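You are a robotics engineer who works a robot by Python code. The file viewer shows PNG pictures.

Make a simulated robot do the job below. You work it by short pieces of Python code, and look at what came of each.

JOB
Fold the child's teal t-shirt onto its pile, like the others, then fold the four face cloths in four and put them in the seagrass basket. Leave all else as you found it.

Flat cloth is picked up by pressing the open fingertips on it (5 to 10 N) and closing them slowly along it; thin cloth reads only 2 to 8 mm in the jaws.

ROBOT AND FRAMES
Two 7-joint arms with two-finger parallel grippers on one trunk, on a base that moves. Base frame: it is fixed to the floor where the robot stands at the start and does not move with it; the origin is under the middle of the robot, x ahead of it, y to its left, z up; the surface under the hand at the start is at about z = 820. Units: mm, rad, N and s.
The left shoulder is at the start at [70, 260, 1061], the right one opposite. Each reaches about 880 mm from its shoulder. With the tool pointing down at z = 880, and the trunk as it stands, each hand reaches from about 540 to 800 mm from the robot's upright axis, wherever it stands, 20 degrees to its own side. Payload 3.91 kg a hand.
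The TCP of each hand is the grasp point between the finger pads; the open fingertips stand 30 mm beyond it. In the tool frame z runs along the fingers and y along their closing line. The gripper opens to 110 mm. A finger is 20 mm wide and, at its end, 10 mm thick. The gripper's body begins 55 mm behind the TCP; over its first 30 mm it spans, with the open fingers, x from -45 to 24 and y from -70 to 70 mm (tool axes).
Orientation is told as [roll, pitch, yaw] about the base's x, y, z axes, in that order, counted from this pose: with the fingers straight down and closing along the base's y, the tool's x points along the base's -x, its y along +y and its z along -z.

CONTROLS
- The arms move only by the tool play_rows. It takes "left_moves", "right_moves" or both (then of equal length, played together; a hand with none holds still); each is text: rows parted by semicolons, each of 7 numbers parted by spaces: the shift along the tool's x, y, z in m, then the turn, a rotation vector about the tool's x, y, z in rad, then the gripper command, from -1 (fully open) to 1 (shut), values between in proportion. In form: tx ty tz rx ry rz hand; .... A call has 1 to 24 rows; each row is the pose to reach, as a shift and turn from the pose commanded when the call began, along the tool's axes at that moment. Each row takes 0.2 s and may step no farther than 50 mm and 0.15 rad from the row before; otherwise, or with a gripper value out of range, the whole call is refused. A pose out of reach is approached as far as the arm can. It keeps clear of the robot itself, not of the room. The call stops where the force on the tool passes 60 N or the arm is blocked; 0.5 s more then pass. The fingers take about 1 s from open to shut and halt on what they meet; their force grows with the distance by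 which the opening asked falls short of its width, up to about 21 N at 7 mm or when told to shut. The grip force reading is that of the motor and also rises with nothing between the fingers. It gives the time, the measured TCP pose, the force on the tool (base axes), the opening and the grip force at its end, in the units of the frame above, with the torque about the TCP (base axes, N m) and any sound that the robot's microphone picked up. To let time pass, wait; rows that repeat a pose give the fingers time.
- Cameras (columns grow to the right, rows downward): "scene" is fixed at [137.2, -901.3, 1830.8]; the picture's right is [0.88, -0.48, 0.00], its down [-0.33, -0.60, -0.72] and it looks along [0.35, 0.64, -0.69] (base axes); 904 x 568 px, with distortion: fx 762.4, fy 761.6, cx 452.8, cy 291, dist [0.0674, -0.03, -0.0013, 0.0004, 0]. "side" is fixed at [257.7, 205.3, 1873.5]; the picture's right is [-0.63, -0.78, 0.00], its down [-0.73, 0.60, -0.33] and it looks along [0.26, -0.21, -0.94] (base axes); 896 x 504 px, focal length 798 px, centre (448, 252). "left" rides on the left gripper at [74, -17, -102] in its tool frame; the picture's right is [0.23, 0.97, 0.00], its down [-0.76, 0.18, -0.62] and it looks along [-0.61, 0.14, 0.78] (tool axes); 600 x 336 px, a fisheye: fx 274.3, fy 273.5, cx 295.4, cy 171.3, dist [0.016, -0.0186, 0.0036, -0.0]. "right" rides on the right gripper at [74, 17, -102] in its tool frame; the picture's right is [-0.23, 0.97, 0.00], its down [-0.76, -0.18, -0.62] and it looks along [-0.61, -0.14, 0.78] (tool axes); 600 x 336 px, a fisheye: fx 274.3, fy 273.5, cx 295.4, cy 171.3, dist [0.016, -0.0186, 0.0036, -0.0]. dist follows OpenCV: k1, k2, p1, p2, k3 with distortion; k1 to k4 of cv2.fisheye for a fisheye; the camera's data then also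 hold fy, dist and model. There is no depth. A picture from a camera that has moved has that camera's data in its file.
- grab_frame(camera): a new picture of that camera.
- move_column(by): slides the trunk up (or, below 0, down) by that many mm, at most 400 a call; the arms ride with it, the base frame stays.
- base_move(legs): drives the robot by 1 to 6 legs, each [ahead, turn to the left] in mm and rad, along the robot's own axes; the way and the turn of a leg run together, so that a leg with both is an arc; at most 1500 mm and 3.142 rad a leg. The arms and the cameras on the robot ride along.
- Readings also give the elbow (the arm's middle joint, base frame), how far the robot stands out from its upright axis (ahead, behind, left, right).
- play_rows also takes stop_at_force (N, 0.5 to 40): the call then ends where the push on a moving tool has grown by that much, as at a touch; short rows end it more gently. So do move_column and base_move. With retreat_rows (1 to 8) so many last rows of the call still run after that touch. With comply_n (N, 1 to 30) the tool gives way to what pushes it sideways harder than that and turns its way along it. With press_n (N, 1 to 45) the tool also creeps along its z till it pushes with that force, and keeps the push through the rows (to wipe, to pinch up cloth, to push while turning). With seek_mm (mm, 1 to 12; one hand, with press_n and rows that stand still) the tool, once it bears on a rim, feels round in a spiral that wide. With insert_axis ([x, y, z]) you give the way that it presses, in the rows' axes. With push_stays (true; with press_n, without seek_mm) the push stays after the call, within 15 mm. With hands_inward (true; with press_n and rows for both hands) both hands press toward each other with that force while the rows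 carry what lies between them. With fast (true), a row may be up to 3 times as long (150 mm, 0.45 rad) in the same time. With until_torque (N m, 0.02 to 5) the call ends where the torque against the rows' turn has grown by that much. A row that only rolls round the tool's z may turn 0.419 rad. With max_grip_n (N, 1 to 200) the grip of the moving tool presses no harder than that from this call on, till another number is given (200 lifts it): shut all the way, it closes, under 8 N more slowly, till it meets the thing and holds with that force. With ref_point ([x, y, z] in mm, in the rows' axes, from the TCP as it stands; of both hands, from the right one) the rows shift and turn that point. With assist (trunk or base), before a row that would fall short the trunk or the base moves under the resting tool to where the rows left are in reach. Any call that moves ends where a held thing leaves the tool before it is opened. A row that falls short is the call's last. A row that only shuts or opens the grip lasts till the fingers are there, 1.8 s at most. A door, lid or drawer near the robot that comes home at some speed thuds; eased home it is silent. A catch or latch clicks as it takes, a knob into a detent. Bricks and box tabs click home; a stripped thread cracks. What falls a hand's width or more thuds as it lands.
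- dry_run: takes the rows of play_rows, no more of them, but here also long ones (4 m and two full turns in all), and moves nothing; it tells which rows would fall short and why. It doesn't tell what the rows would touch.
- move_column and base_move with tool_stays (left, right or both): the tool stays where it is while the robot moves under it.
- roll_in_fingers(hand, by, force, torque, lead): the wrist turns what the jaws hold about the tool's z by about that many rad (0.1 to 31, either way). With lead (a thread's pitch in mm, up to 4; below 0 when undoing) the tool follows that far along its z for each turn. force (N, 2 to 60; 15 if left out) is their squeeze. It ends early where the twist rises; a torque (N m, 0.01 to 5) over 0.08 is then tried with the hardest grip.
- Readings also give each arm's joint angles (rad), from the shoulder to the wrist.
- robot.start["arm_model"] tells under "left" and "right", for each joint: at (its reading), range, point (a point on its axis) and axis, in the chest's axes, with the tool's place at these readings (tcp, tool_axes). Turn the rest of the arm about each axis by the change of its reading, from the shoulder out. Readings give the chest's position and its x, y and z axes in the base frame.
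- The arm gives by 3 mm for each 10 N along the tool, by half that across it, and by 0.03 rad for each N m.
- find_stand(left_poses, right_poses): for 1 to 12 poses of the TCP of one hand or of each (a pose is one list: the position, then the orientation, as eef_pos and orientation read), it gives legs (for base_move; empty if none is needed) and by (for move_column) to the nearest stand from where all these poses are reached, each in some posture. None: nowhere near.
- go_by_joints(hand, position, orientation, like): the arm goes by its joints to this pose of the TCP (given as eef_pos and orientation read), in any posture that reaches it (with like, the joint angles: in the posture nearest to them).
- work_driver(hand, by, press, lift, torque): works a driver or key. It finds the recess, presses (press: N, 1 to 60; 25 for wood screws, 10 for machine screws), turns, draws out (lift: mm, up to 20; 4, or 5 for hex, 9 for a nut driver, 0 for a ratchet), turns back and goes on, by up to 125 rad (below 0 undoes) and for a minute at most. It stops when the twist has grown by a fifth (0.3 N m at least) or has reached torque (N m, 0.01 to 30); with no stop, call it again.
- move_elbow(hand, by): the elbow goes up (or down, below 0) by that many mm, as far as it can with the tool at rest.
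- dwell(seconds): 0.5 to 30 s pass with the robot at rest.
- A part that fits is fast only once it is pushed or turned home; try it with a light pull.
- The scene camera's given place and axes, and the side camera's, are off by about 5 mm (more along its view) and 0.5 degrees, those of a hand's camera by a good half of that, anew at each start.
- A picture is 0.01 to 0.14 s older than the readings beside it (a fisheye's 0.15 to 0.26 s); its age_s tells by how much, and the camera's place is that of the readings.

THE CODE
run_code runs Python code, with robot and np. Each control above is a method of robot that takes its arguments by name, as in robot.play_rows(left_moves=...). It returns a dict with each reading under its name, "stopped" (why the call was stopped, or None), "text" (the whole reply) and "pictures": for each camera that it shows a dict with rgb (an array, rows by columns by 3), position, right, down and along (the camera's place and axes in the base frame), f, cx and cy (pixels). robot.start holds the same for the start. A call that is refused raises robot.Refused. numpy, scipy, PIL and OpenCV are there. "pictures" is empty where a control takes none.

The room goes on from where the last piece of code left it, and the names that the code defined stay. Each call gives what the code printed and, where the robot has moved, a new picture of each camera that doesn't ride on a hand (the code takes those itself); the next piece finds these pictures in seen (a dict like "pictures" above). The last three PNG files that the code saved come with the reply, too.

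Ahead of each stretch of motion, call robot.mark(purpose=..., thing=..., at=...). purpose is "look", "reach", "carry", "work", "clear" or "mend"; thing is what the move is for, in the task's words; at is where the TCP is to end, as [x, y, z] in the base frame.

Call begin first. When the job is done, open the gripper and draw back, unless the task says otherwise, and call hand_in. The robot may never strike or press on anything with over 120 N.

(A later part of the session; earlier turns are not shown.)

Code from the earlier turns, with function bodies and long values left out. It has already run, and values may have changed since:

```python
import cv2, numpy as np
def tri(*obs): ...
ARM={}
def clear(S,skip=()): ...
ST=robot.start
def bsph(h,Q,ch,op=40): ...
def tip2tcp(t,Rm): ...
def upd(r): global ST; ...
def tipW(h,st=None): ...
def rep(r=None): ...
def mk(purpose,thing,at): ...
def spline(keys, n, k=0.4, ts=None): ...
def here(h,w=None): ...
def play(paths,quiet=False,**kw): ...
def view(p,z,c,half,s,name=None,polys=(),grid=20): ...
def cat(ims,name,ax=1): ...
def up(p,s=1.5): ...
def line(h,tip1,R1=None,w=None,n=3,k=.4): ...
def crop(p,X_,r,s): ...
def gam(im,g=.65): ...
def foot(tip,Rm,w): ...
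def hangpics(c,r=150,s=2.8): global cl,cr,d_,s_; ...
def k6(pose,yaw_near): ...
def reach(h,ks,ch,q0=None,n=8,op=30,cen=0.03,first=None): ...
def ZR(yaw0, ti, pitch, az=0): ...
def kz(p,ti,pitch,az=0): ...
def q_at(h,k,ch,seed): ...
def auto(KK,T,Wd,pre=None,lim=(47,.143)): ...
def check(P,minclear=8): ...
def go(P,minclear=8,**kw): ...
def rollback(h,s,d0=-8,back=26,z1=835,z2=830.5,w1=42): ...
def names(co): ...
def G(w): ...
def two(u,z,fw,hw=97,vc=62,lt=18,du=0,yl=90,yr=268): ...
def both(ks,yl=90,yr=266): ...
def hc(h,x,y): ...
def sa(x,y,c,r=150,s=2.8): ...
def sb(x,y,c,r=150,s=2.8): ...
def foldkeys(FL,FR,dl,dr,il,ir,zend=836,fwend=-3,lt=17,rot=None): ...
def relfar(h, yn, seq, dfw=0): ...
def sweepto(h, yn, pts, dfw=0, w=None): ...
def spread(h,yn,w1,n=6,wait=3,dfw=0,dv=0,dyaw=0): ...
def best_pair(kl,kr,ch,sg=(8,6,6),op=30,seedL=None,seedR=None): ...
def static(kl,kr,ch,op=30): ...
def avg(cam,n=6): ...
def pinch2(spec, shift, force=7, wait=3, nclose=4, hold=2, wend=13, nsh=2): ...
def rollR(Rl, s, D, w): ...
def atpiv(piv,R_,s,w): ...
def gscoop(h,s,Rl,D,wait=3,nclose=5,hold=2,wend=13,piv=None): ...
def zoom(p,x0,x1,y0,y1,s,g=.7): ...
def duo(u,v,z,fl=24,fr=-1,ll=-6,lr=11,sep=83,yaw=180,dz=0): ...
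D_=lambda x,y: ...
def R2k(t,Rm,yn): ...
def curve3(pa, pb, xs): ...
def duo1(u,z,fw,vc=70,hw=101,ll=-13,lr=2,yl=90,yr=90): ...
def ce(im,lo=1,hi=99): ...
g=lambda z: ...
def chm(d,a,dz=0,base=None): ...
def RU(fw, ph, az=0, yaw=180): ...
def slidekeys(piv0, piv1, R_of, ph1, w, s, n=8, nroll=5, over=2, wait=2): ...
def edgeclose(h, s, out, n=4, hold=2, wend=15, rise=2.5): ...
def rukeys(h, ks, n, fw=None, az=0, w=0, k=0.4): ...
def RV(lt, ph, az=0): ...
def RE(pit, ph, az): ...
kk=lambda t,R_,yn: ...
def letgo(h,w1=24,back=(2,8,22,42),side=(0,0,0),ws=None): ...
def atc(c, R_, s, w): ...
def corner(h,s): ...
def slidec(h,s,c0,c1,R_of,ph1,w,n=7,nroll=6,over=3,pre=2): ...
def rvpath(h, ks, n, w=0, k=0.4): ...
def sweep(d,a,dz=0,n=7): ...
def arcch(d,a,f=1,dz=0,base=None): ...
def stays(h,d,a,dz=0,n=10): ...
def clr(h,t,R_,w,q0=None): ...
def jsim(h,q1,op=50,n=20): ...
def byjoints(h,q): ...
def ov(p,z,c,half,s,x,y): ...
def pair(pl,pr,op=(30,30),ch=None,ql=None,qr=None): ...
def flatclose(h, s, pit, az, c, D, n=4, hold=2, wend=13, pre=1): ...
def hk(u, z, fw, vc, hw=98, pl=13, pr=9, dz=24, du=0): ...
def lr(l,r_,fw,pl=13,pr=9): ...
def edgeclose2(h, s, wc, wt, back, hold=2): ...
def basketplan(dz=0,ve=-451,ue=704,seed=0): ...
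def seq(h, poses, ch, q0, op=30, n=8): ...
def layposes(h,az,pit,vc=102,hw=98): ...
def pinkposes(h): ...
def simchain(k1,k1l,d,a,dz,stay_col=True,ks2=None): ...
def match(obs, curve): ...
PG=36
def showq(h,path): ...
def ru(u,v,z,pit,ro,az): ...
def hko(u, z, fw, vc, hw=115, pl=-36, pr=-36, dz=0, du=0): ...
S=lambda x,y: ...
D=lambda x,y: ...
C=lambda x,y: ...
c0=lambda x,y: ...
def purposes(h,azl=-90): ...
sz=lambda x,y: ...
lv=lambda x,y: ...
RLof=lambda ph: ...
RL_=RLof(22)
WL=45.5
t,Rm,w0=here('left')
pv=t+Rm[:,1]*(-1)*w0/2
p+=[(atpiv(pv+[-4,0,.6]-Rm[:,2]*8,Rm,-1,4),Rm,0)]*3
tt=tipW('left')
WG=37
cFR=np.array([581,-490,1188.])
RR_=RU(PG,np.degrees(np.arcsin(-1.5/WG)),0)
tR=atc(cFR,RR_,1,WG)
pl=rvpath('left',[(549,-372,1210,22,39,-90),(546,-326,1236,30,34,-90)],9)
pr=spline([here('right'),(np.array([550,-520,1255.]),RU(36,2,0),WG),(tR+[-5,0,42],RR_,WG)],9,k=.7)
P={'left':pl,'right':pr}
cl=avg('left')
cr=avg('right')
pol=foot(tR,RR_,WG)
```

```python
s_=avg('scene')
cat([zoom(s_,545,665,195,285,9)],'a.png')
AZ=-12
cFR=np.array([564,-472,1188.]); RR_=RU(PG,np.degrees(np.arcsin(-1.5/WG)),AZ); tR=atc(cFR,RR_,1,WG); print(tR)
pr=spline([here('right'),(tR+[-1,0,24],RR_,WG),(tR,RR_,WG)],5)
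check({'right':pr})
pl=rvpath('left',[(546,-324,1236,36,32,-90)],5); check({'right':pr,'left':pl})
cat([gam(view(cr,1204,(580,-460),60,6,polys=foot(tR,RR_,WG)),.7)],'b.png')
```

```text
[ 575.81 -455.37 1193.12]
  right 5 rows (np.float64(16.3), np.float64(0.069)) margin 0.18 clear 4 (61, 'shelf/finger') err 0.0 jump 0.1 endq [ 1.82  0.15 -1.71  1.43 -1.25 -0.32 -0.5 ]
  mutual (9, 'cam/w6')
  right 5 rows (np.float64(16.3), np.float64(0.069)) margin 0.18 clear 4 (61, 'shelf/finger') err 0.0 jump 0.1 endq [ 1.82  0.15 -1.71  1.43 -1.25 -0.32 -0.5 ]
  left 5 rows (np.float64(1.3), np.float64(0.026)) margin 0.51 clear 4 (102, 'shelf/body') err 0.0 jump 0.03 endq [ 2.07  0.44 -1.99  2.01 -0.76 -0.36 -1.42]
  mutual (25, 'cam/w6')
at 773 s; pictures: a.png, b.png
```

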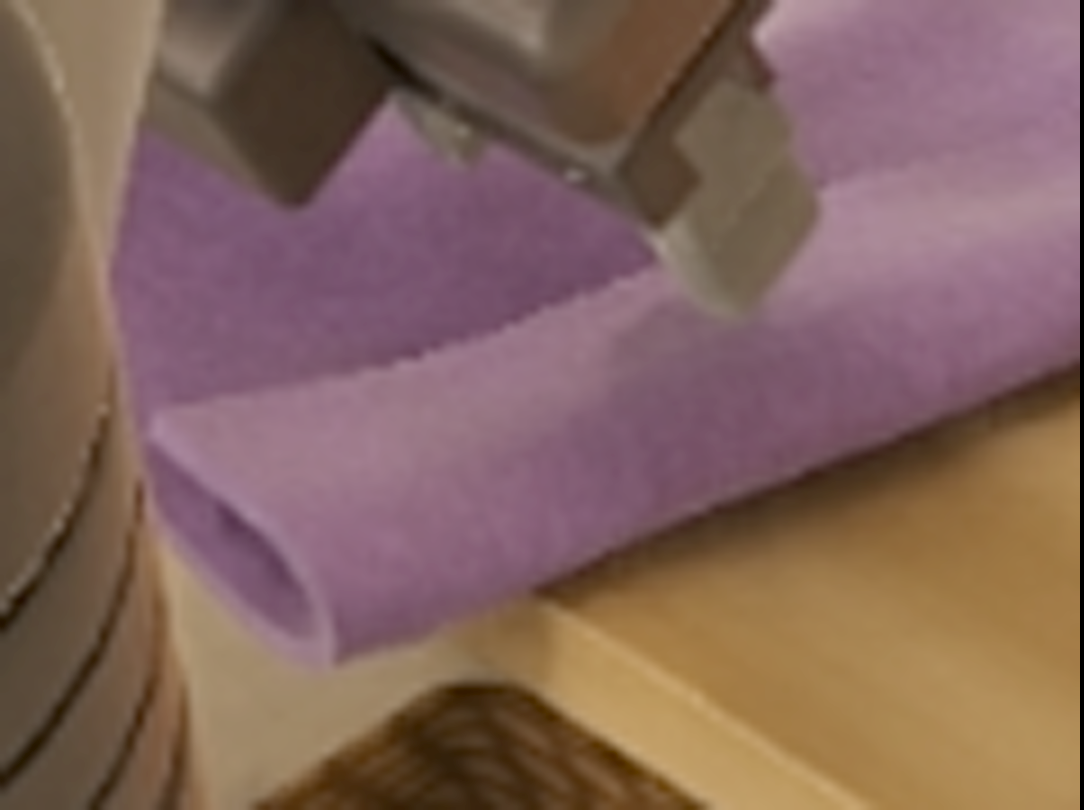

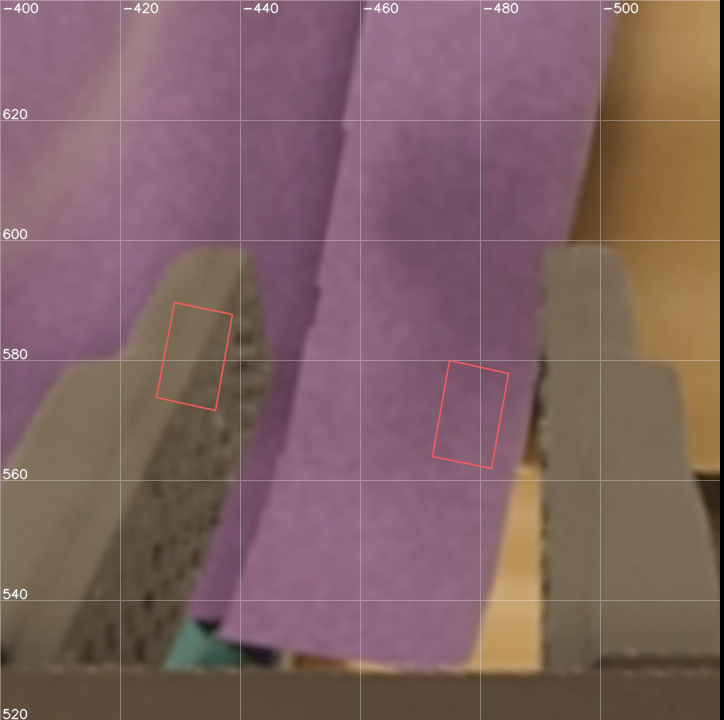

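```python
print(tri((s_,545+152.5/9-.5,195+415.5/9-.5),ov(cr,1204,(580,-460),60,6,220,638)))
AZ=-7
cFR=np.array([564,-473,1187.8]); RR_=RU(PG,np.degrees(np.arcsin(-1.5/WG)),AZ); tR=atc(cFR,RR_,1,WG)
pr=spline([here('right'),(tR+[-1,0,26],RR_,WG),(tR,RR_,WG)],6)
pl=rvpath('left',[(546,-324,1236,36,32,-90)],6)
go({'right':pr,'left':pl})
cl=avg('left'); cr=avg('right'); s_=avg('scene')
print(corner('right',1),corner('right',-1))
cat([zoom(s_,545,665,195,285,7),gam(crop(cr,tR,75,4.5))],'a.png')
```

```text
(array([ 532.5, -435.2, 1195. ]), [0.9, 0.9])
  right 6 rows (np.float64(11.1), np.float64(0.041)) margin 0.21 clear 5 (61, 'shelf/finger') err 0.0 jump 0.07 endq [ 1.81  0.19 -1.7   1.46 -1.2  -0.31 -0.59]
  left 6 rows (np.float64(1.0), np.float64(0.021)) margin 0.51 clear 5 (102, 'shelf/body') err 0.0 jump 0.02 endq [ 2.07  0.44 -1.98  2.01 -0.76 -0.36 -1.42]
  mutual (35, 'cam/w6')
t 775.1 stopped None chest [ -45.3 -150.9 1362.7] -22.4
  left tip [ 546.2 -323.1 1235.8] z [ 0.43 -0.59 -0.68] y [-0.85 -0.   -0.53] op 2.7 gf 20.7 F [ 0.7 -0.1  0.2] q [ 2.08  0.44 -2.01  2.01 -0.74 -0.36 -1.41] (102, 'shelf/body')
  right tip [ 573.8 -454.7 1193.4] z [ 0.58 -0.11 -0.81] y [-0.12 -0.99  0.04] op 36.9 gf 0.0 F [ 0.2 -0.1  0.6] q [ 1.81  0.19 -1.7   1.47 -1.21 -0.31 -0.59] (62, 'shelf/finger')
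[ 563.47 -472.28 1188.28] [ 567.98 -435.69 1186.73]
at 775 s; pictures: scene, side, a.png
```

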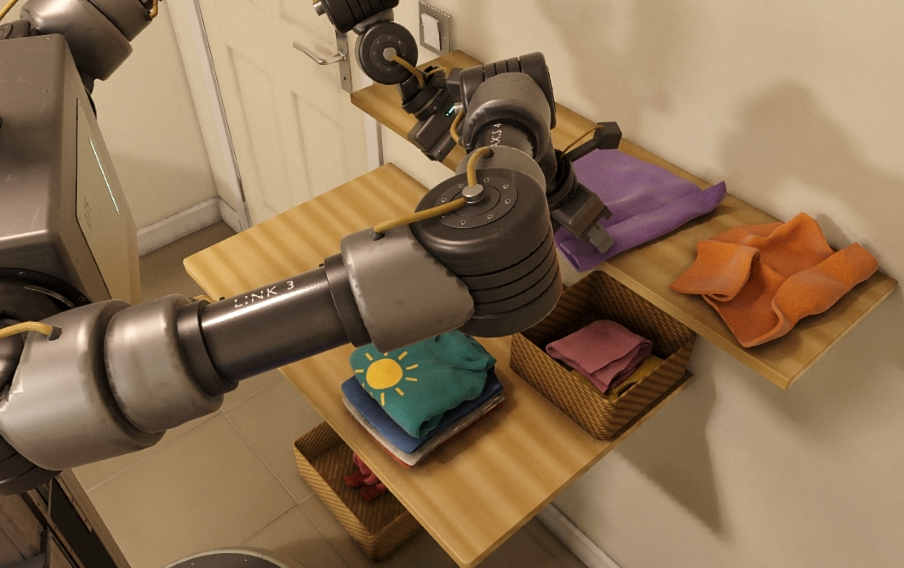

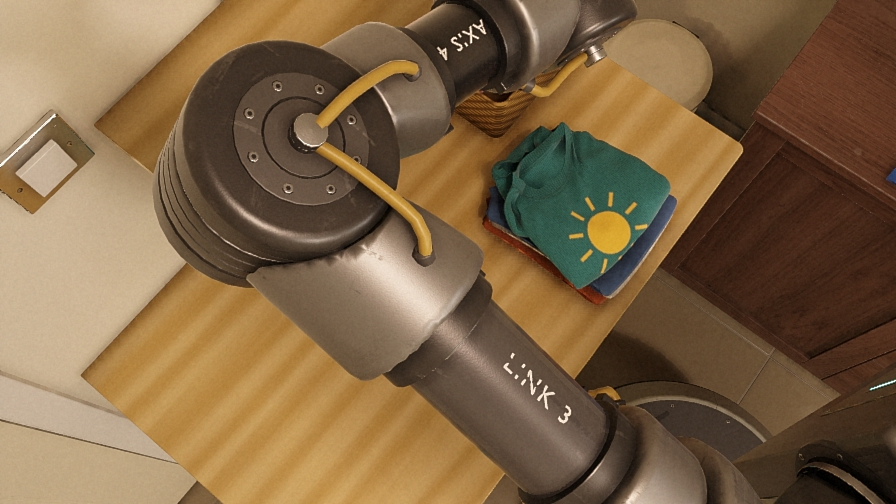

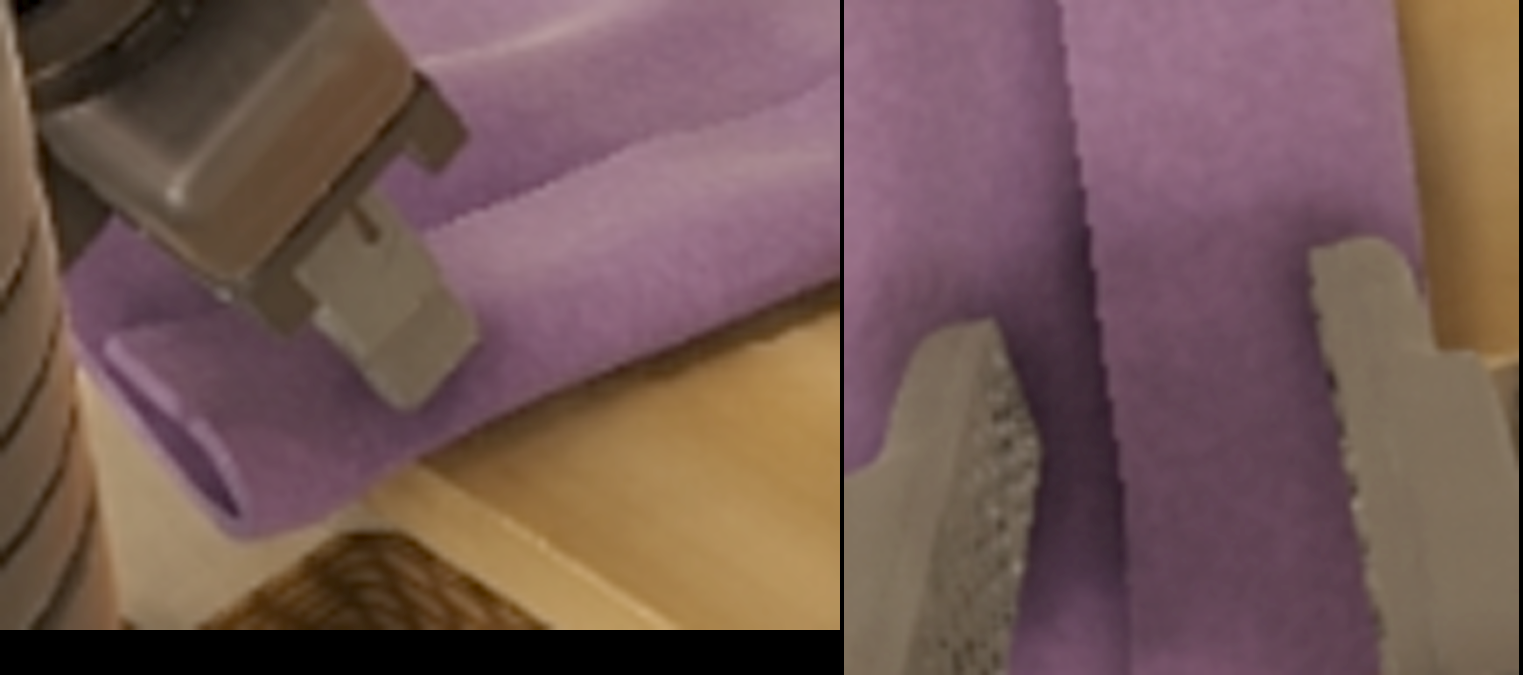

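```python
play({'right':flatclose('right',1,PG,AZ,np.array([564,-472.5,1186.6]),-0.3)})
cl=avg('left'); cr=avg('right'); tt=tipW('right'); s_=avg('scene')
cat([zoom(s_,545,665,195,285,7),gam(crop(cr,tt,75,4.5))],'a.png')
```

```text
t 776.8 stopped None chest [ -45.2 -151.1 1362.7] -22.4
  left tip [ 546.2 -323.2 1235.7] z [ 0.43 -0.59 -0.68] y [-0.85 -0.   -0.53] op 2.7 gf 20.8 F [ 0.9 -0.1  0.1] q [ 2.08  0.44 -2.01  2.01 -0.74 -0.36 -1.41] (102, 'shelf/body')
  right tip [ 573.1 -469.8 1193.1] z [ 0.58 -0.09 -0.81] y [-0.12 -0.99  0.02] op 10.9 gf 20.9 F [-0.1  0.1  2. ] q [ 1.8   0.23 -1.69  1.47 -1.18 -0.3  -0.62] (63, 'shelf/finger')
at 777 s; pictures: scene, side, a.png
```

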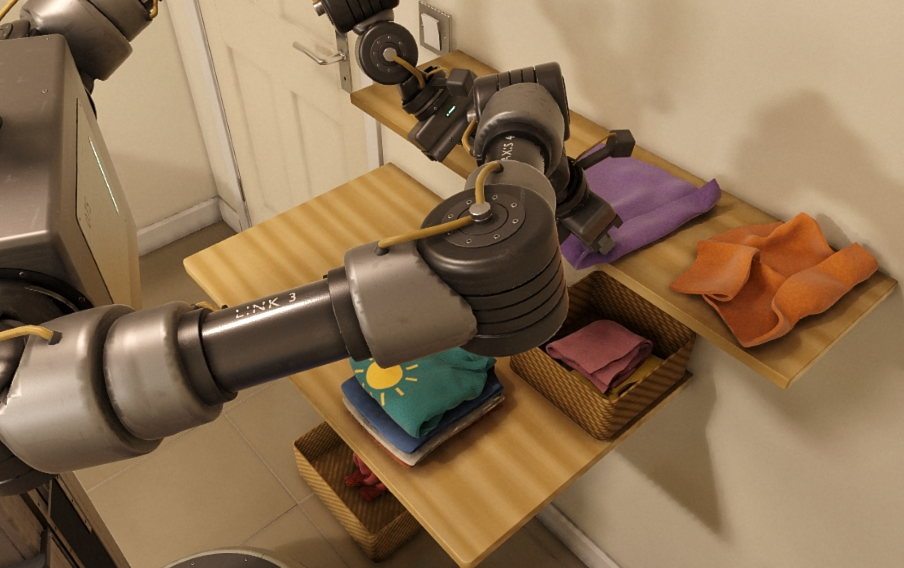

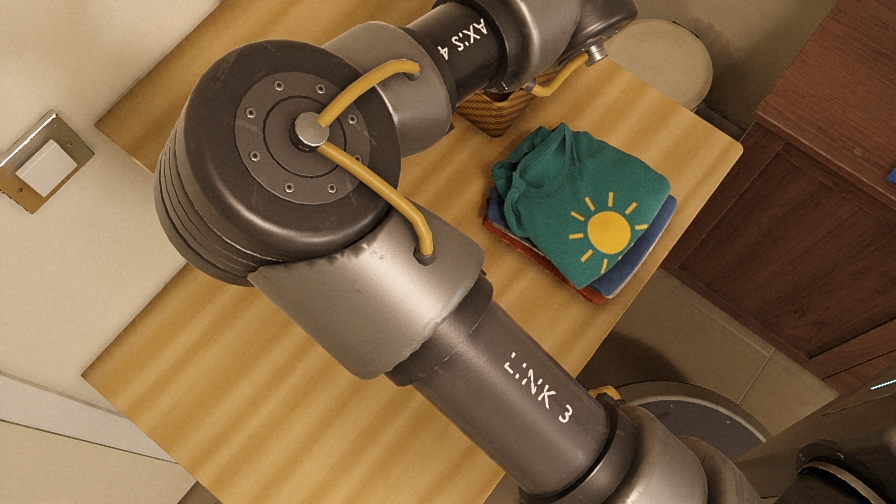

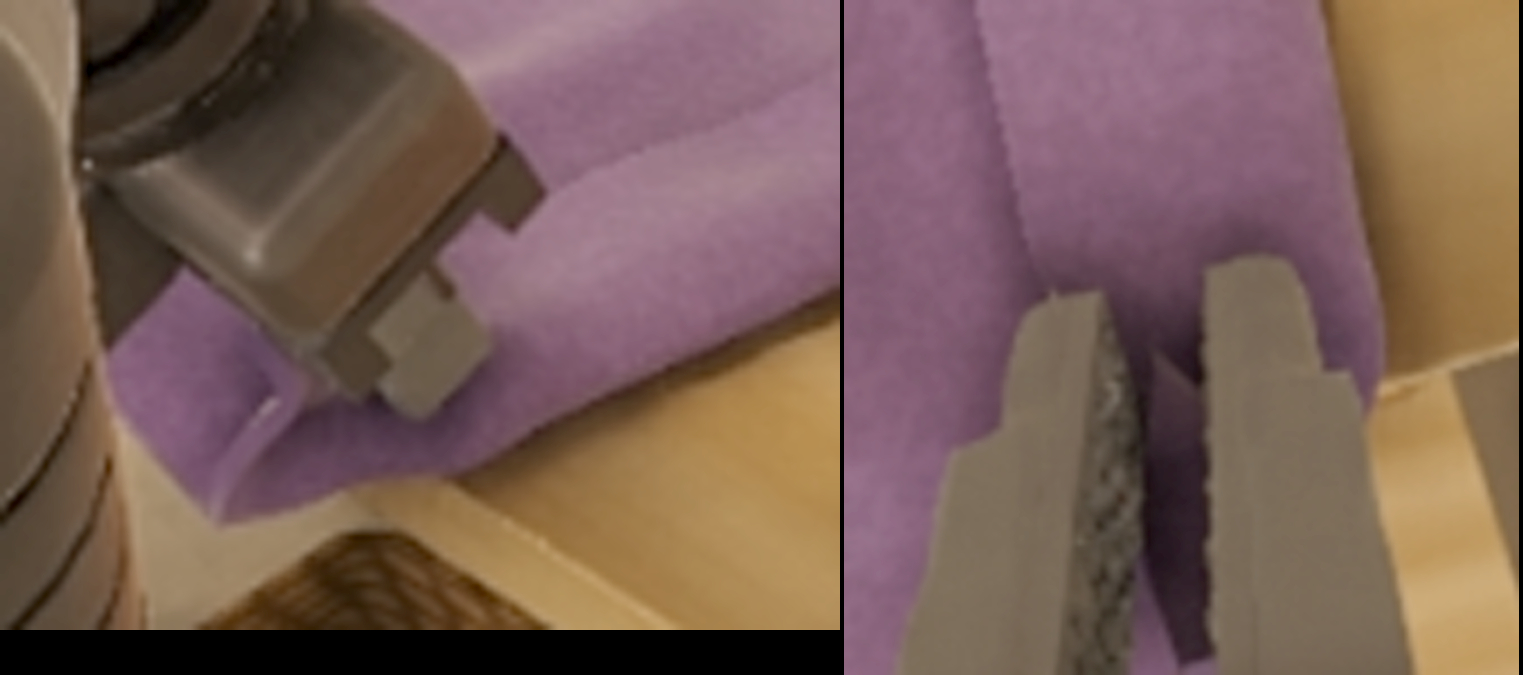

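```python
mk('carry','purple face cloth',(345,102,1118))
pr=rvpath('right',[(569,-477,1215,32,8,-14),(558,-490,1240,22,18,-30)],5)
go({'right':pr})
cl=avg('left'); cr=avg('right'); tt=tipW('right'); s_=avg('scene')
cat([zoom(s_,545,665,175,285,7),gam(cv2.resize(cr['rgb'][0:260,140:460],None,fx=3,fy=3,interpolation=cv2.INTER_CUBIC),.65)],'a.png'); cat([gam(up(cl),.7)],'b.png')
```

```text
right 5 rows (np.float64(13.7), np.float64(0.131)) margin 0.19 clear 0 (74, 'shelf/finger') err 0.0 jump 0.08 endq [ 1.86  0.29 -1.59  1.33 -1.27 -0.   -0.3 ]
  mutual (69, 'cam/w6')
t 778.3 stopped None chest [ -45.1 -151.  1363.3] -22.4
  left tip [ 546.3 -323.1 1235.9] z [ 0.43 -0.59 -0.68] y [-0.85 -0.   -0.53] op 2.7 gf 20.8 F [ 0.7  0.2 -0.2] q [ 2.08  0.44 -2.01  2.01 -0.74 -0.36 -1.41] (102, 'shelf/body')
  right tip [ 557.7 -490.1 1239.1] z [ 0.47  0.06 -0.88] y [-0.48 -0.82 -0.31] op 10.8 gf 20.3 F [ 0.4 -0.2 -0.1] q [ 1.88  0.29 -1.64  1.35 -1.23  0.02 -0.27] (112, 'shelf/finger')
at 779 s; pictures: scene, side, a.png, b.png
```

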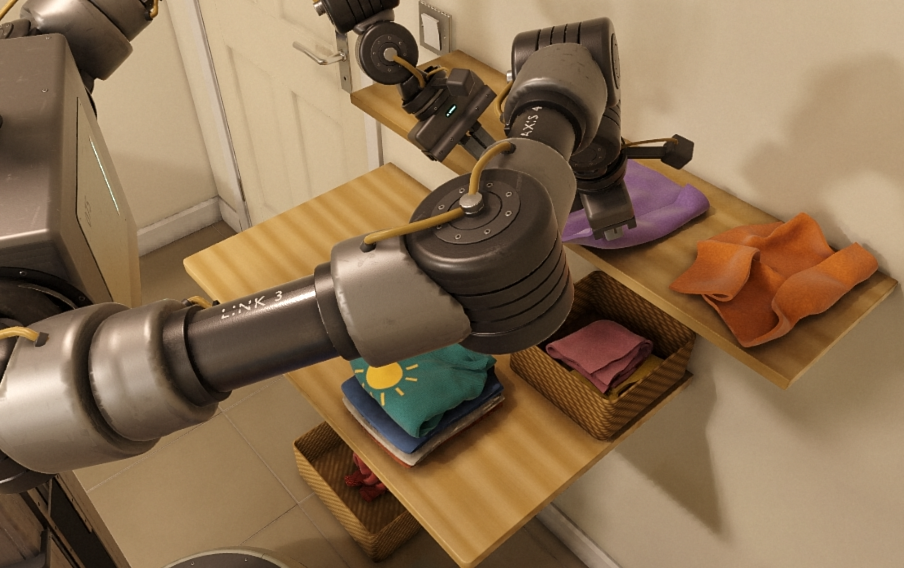

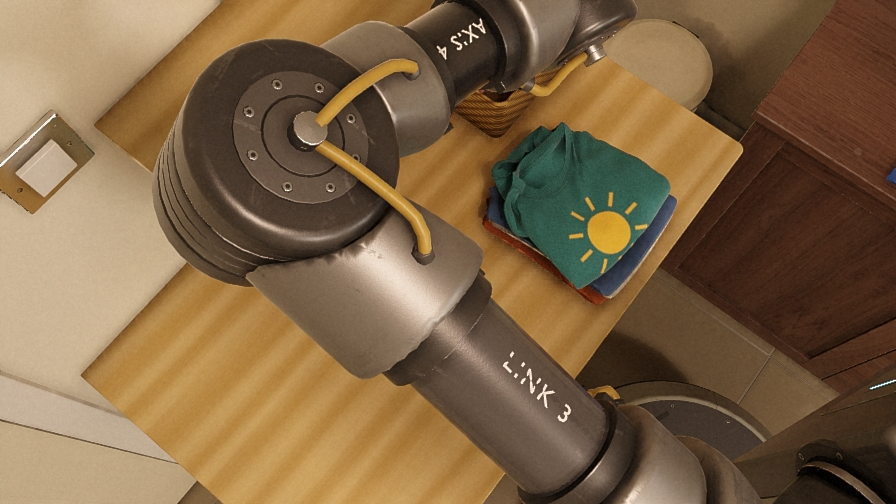

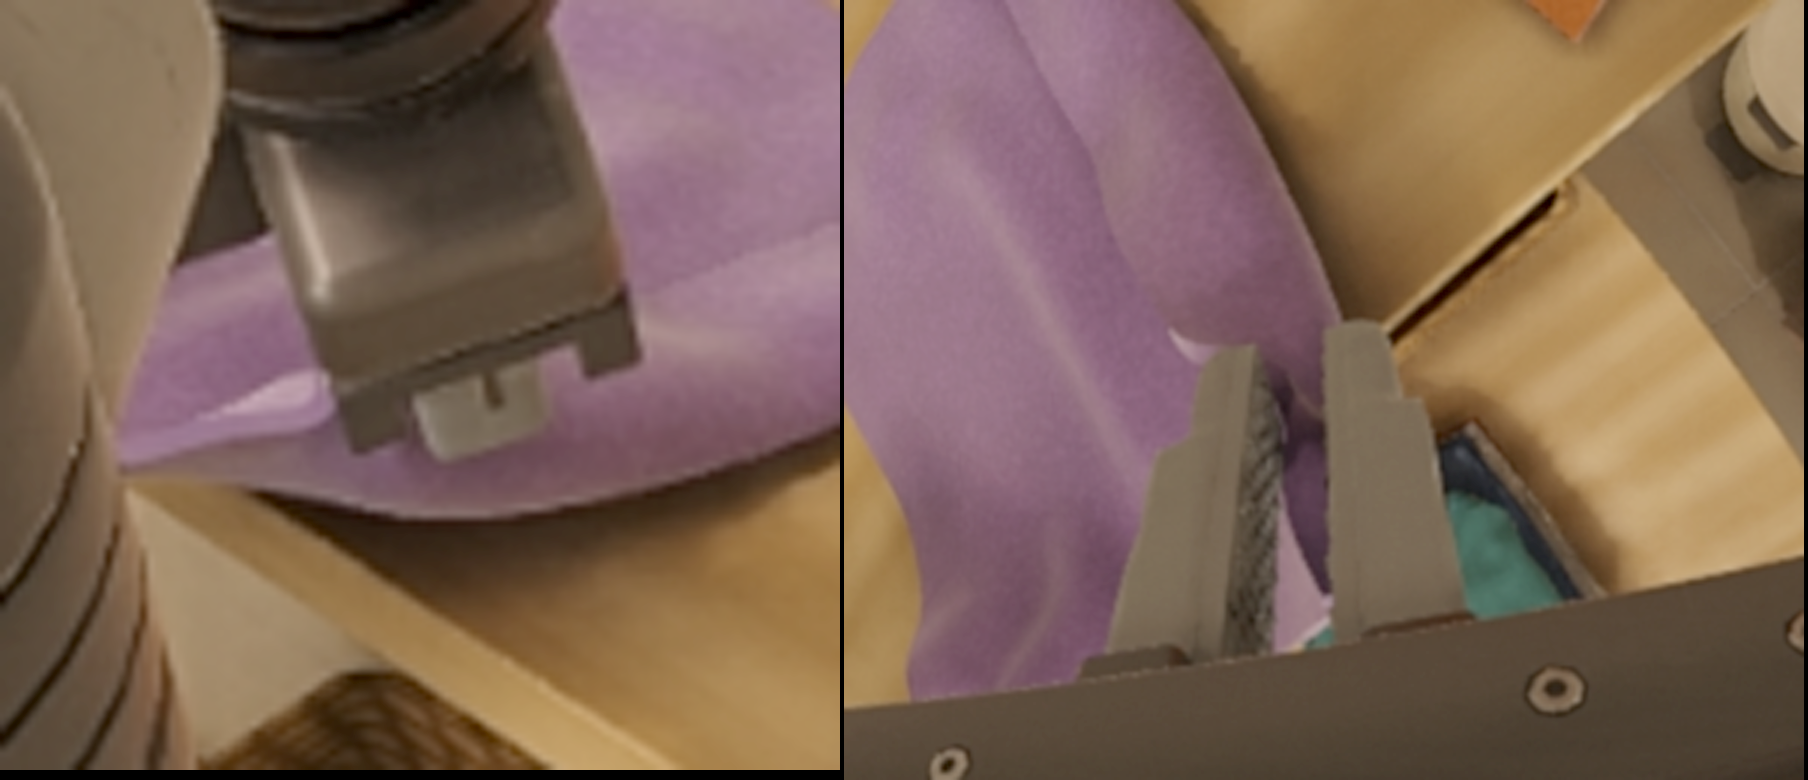

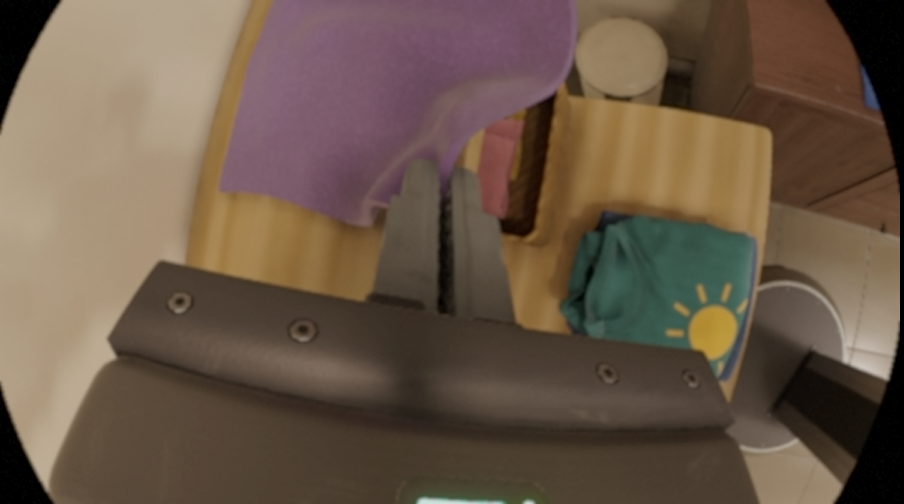

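```python
P={'left':rvpath('left',[(538,-311,1280,33,28,-90)],6),'right':rvpath('right',[(540,-505,1265,6,24,-52)],6)}
go(P,stop_at_force=4)
cl=avg('left'); cr=avg('right'); s_=avg('scene')
cat([gam(up(cl),.7),gam(up(cr),.7)],'b.png')
```

```text
left 6 rows (np.float64(9.4), np.float64(0.018)) margin 0.51 clear 0 (108, 'shelf/body') err 0.0 jump 0.04 endq [ 2.19  0.44 -1.96  1.98 -0.84 -0.16 -1.33]
  right 6 rows (np.float64(7.0), np.float64(0.078)) margin 0.19 clear 0 (115, 'shelf/finger') err 0.0 jump 0.05 endq [ 1.93  0.32 -1.64  1.25 -1.28  0.24 -0.02]
  mutual (107, 'cam/body')
t 781.0 stopped None chest [ -45.1 -151.  1362.4] -22.4
  left tip [ 538.1 -311.1 1279.8] z [ 0.39 -0.54 -0.74] y [-0.88  0.   -0.47] op 2.7 gf 20.7 F [ 0.9 -0.   0.2] q [ 2.19  0.44 -1.96  1.98 -0.84 -0.15 -1.32] (150, 'shelf/body')
  right tip [ 540.9 -505.2 1265.4] z [ 0.38  0.17 -0.91] y [-0.71 -0.57 -0.41] op 10.5 gf 20.4 F [ 0.3 -0.3 -0.2] q [ 1.95  0.32 -1.7   1.26 -1.24  0.27 -0.  ] (142, 'shelf/finger')
at 781 s; pictures: scene, side, b.png
```

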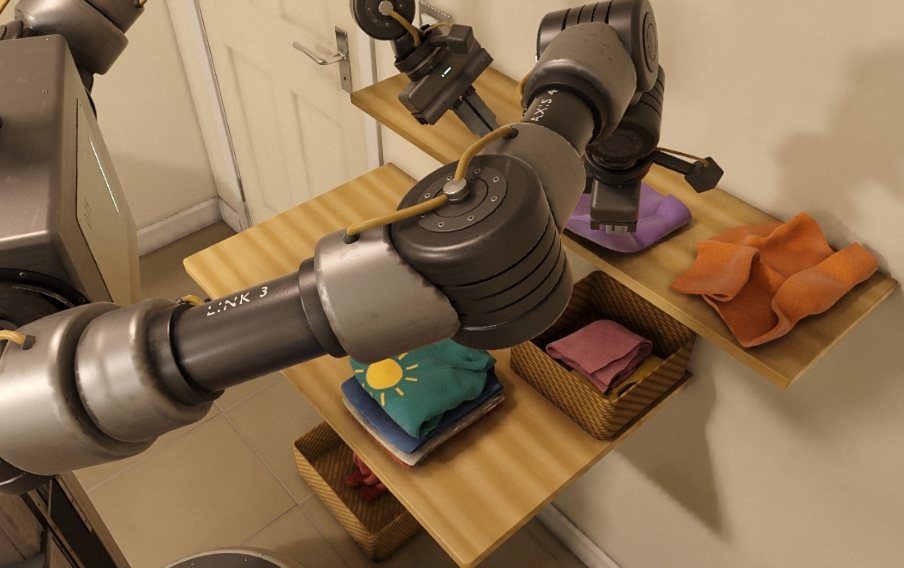

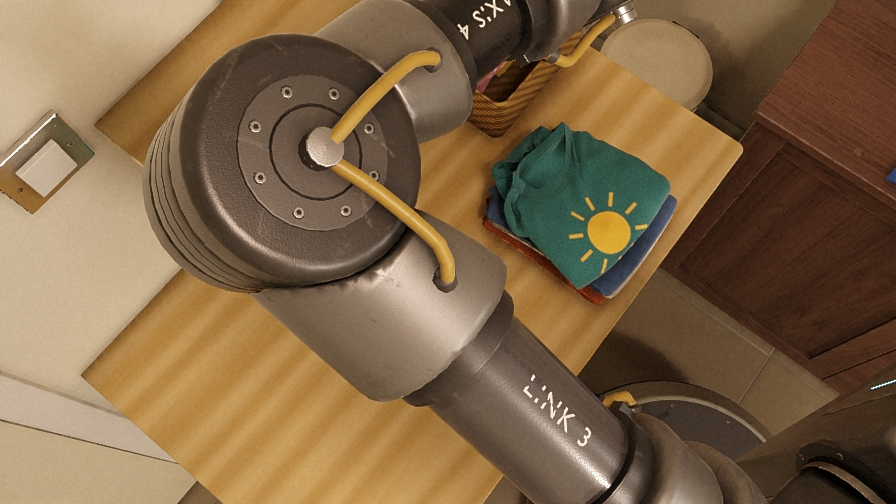

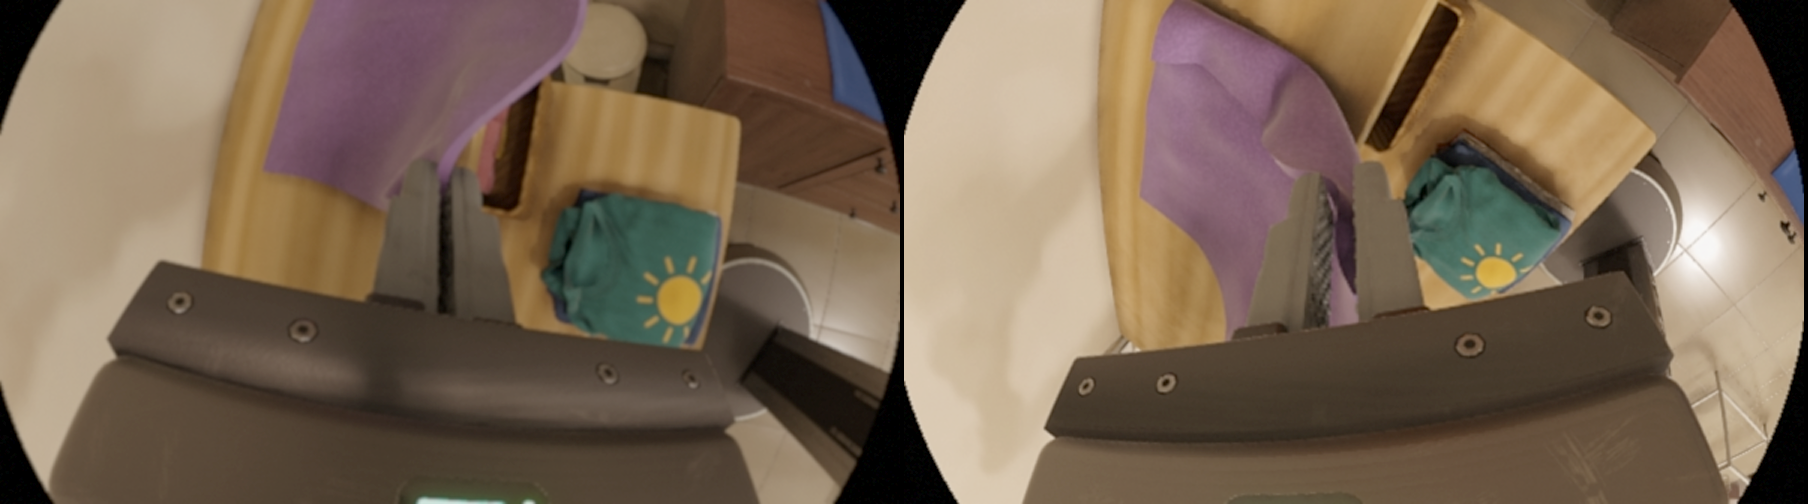

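```python
P={'left':rvpath('left',[(492,-301,1328,32,21,-90),(408,-296,1376,30,14,-90)],11),'right':rvpath('right',[(492,-502,1310,-18,22,-76),(408,-500,1356,-30,16,-88)],11)}
go(P)
cl=avg('left',2); cr=avg('right',2); s_=avg('scene',2)
cat([gam(up(cl),.7),gam(up(cr),.7)],'b.png')
```

```text
left 11 rows (np.float64(17.3), np.float64(0.03)) margin 0.43 clear 10 (286, 'shelf/body') err 0.0 jump 0.05 endq [ 2.44  0.42 -1.76  2.08 -0.96  0.29 -0.94]
  right 11 rows (np.float64(22.5), np.float64(0.086)) margin 0.15 clear 1 (150, 'shelf/finger') err 0.0 jump 0.08 endq [ 2.07  0.61 -1.57  1.53 -1.3   0.7   0.67]
  mutual (147, 'cam/body')
t 784.3 stopped None chest [ -45.5 -151.1 1362.8] -22.4
  left tip [ 406.9 -297.3 1376.8] z [ 0.21 -0.5  -0.84] y [-0.97  0.   -0.25] op 2.7 gf 21.0 F [ 0.9 -0.2  0.2] q [ 2.45  0.41 -1.77  2.08 -0.95  0.29 -0.94] (287, 'shelf/body')
  right tip [ 406.1 -500.7 1356.1] z [ 0.22  0.51 -0.83] y [-0.96 -0.03 -0.27] op 3.2 gf 5.6 F [ 0.8 -0.4 -0.1] q [ 2.12  0.62 -1.66  1.55 -1.22  0.74  0.7 ] (277, 'shelf/finger')
at 787 s; pictures: scene, side, b.png
```

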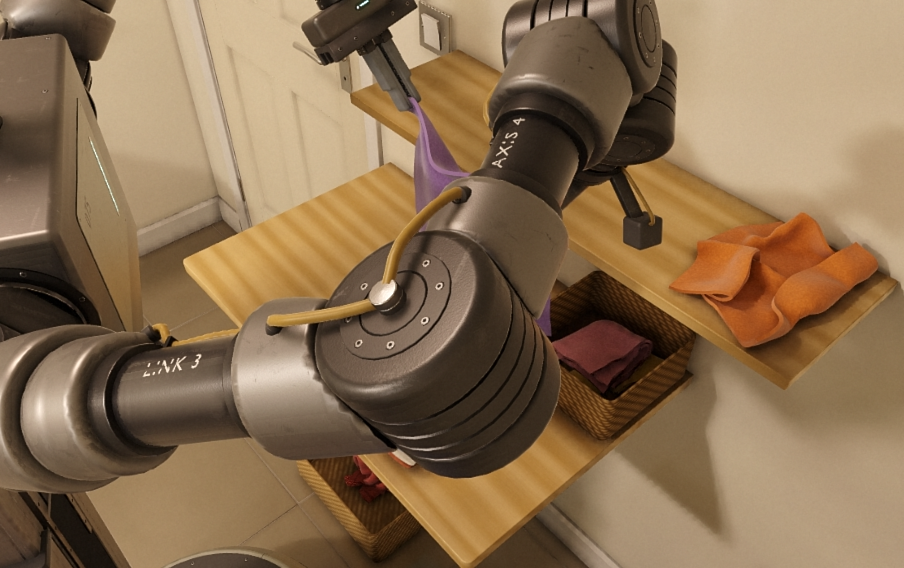

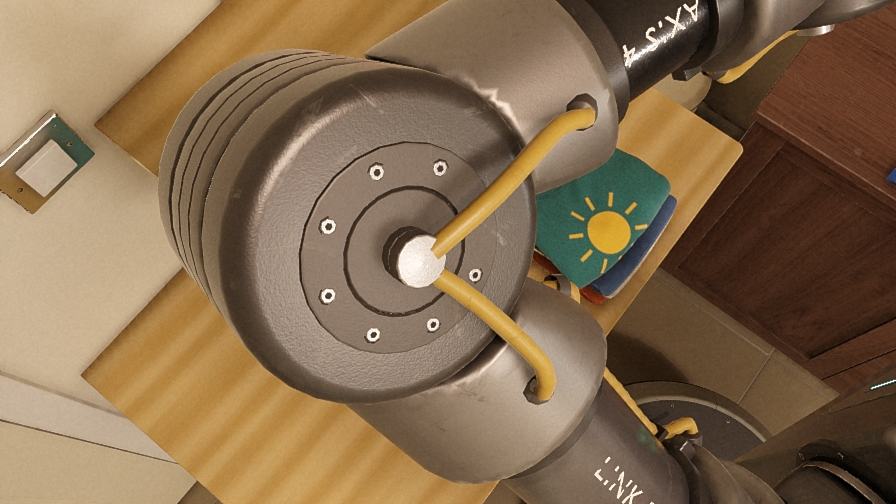

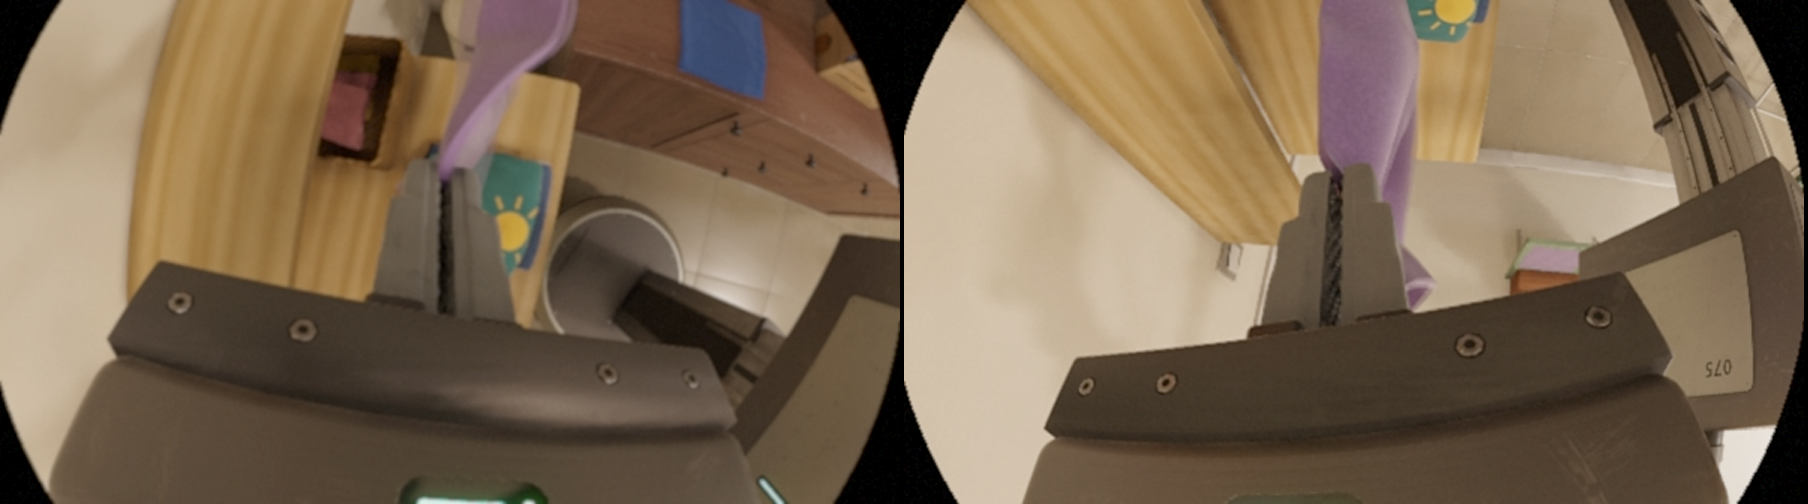

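```python
print(arcch(-85,45).round(2))
for f in np.linspace(0,1,5):
    c=arcch(-85,45,f); print([clear(bsph(h,np.array(ST[h+'_joint angles'])[None],c,10)[0]) for h in ARM])
c=arcch(-85,45,1,-96); print([clear(bsph(h,np.array(ST[h+'_joint angles'])[None],c,10)[0]) for h in ARM])
upd(robot.base_move(legs=[[-82,float(np.radians(45.5))]])); rep()
assert ST['stopped'] is None and min(ST['left_opening'],ST['right_opening'])>1.5
upd(robot.move_column(by=-96)); rep()
c=(tipW('left')+tipW('right'))/2-[0,0,110]; hangpics(c,r=135,s=3.3)
```

```text
[-128.36 -151.2  1362.8     0.39]
[(287, 'shelf/body'), (276, 'shelf/finger')]
[(294, 'shelf/body'), (251, 'shelf/cam')]
[(309, 'shelf/finger'), (234, 'shelf/cam')]
[(335, 'shelf/finger'), (229, 'shelf/cam')]
[(378, 'shelf/finger'), (228, 'shelf/cam')]
[(324, 'shelf/finger'), (134, 'shelf/cam')]
t 790.2 stopped None chest [-124.4 -150.1 1362.8] 22.1
  left tip [ 299.8   63.2 1376.8] z [ 0.5  -0.21 -0.84] y [-0.69 -0.68 -0.24] op 2.7 gf 20.8 F [0.7 0.7 0.3] q [ 2.44  0.42 -1.76  2.08 -0.96  0.29 -0.93] (375, 'shelf/finger')
  right tip [ 442.5  -82.8 1356.1] z [-0.2   0.51 -0.83] y [-0.66 -0.7  -0.27] op 3.2 gf 6.1 F [ 0.9  0.6 -0.3] q [ 2.12  0.62 -1.66  1.55 -1.23  0.74  0.7 ] (228, 'shelf/cam')
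t 792.3 stopped None chest [-124.8 -150.7 1267.1] 22.1
  left tip [ 299.7   62.7 1281.3] z [ 0.5  -0.21 -0.84] y [-0.69 -0.68 -0.24] op 2.7 gf 21.0 F [0.4 0.5 0.3] q [ 2.44  0.42 -1.76  2.08 -0.95  0.29 -0.93] (321, 'shelf/finger')
  right tip [ 442.4  -83.5 1260.5] z [-0.2   0.51 -0.83] y [-0.66 -0.7  -0.27] op 3.2 gf 5.3 F [ 0.8  0.4 -0.4] q [ 2.12  0.62 -1.66  1.55 -1.22  0.74  0.7 ] (134, 'shelf/cam')
at 793 s; pictures: scene, side, a.png, b.png
```

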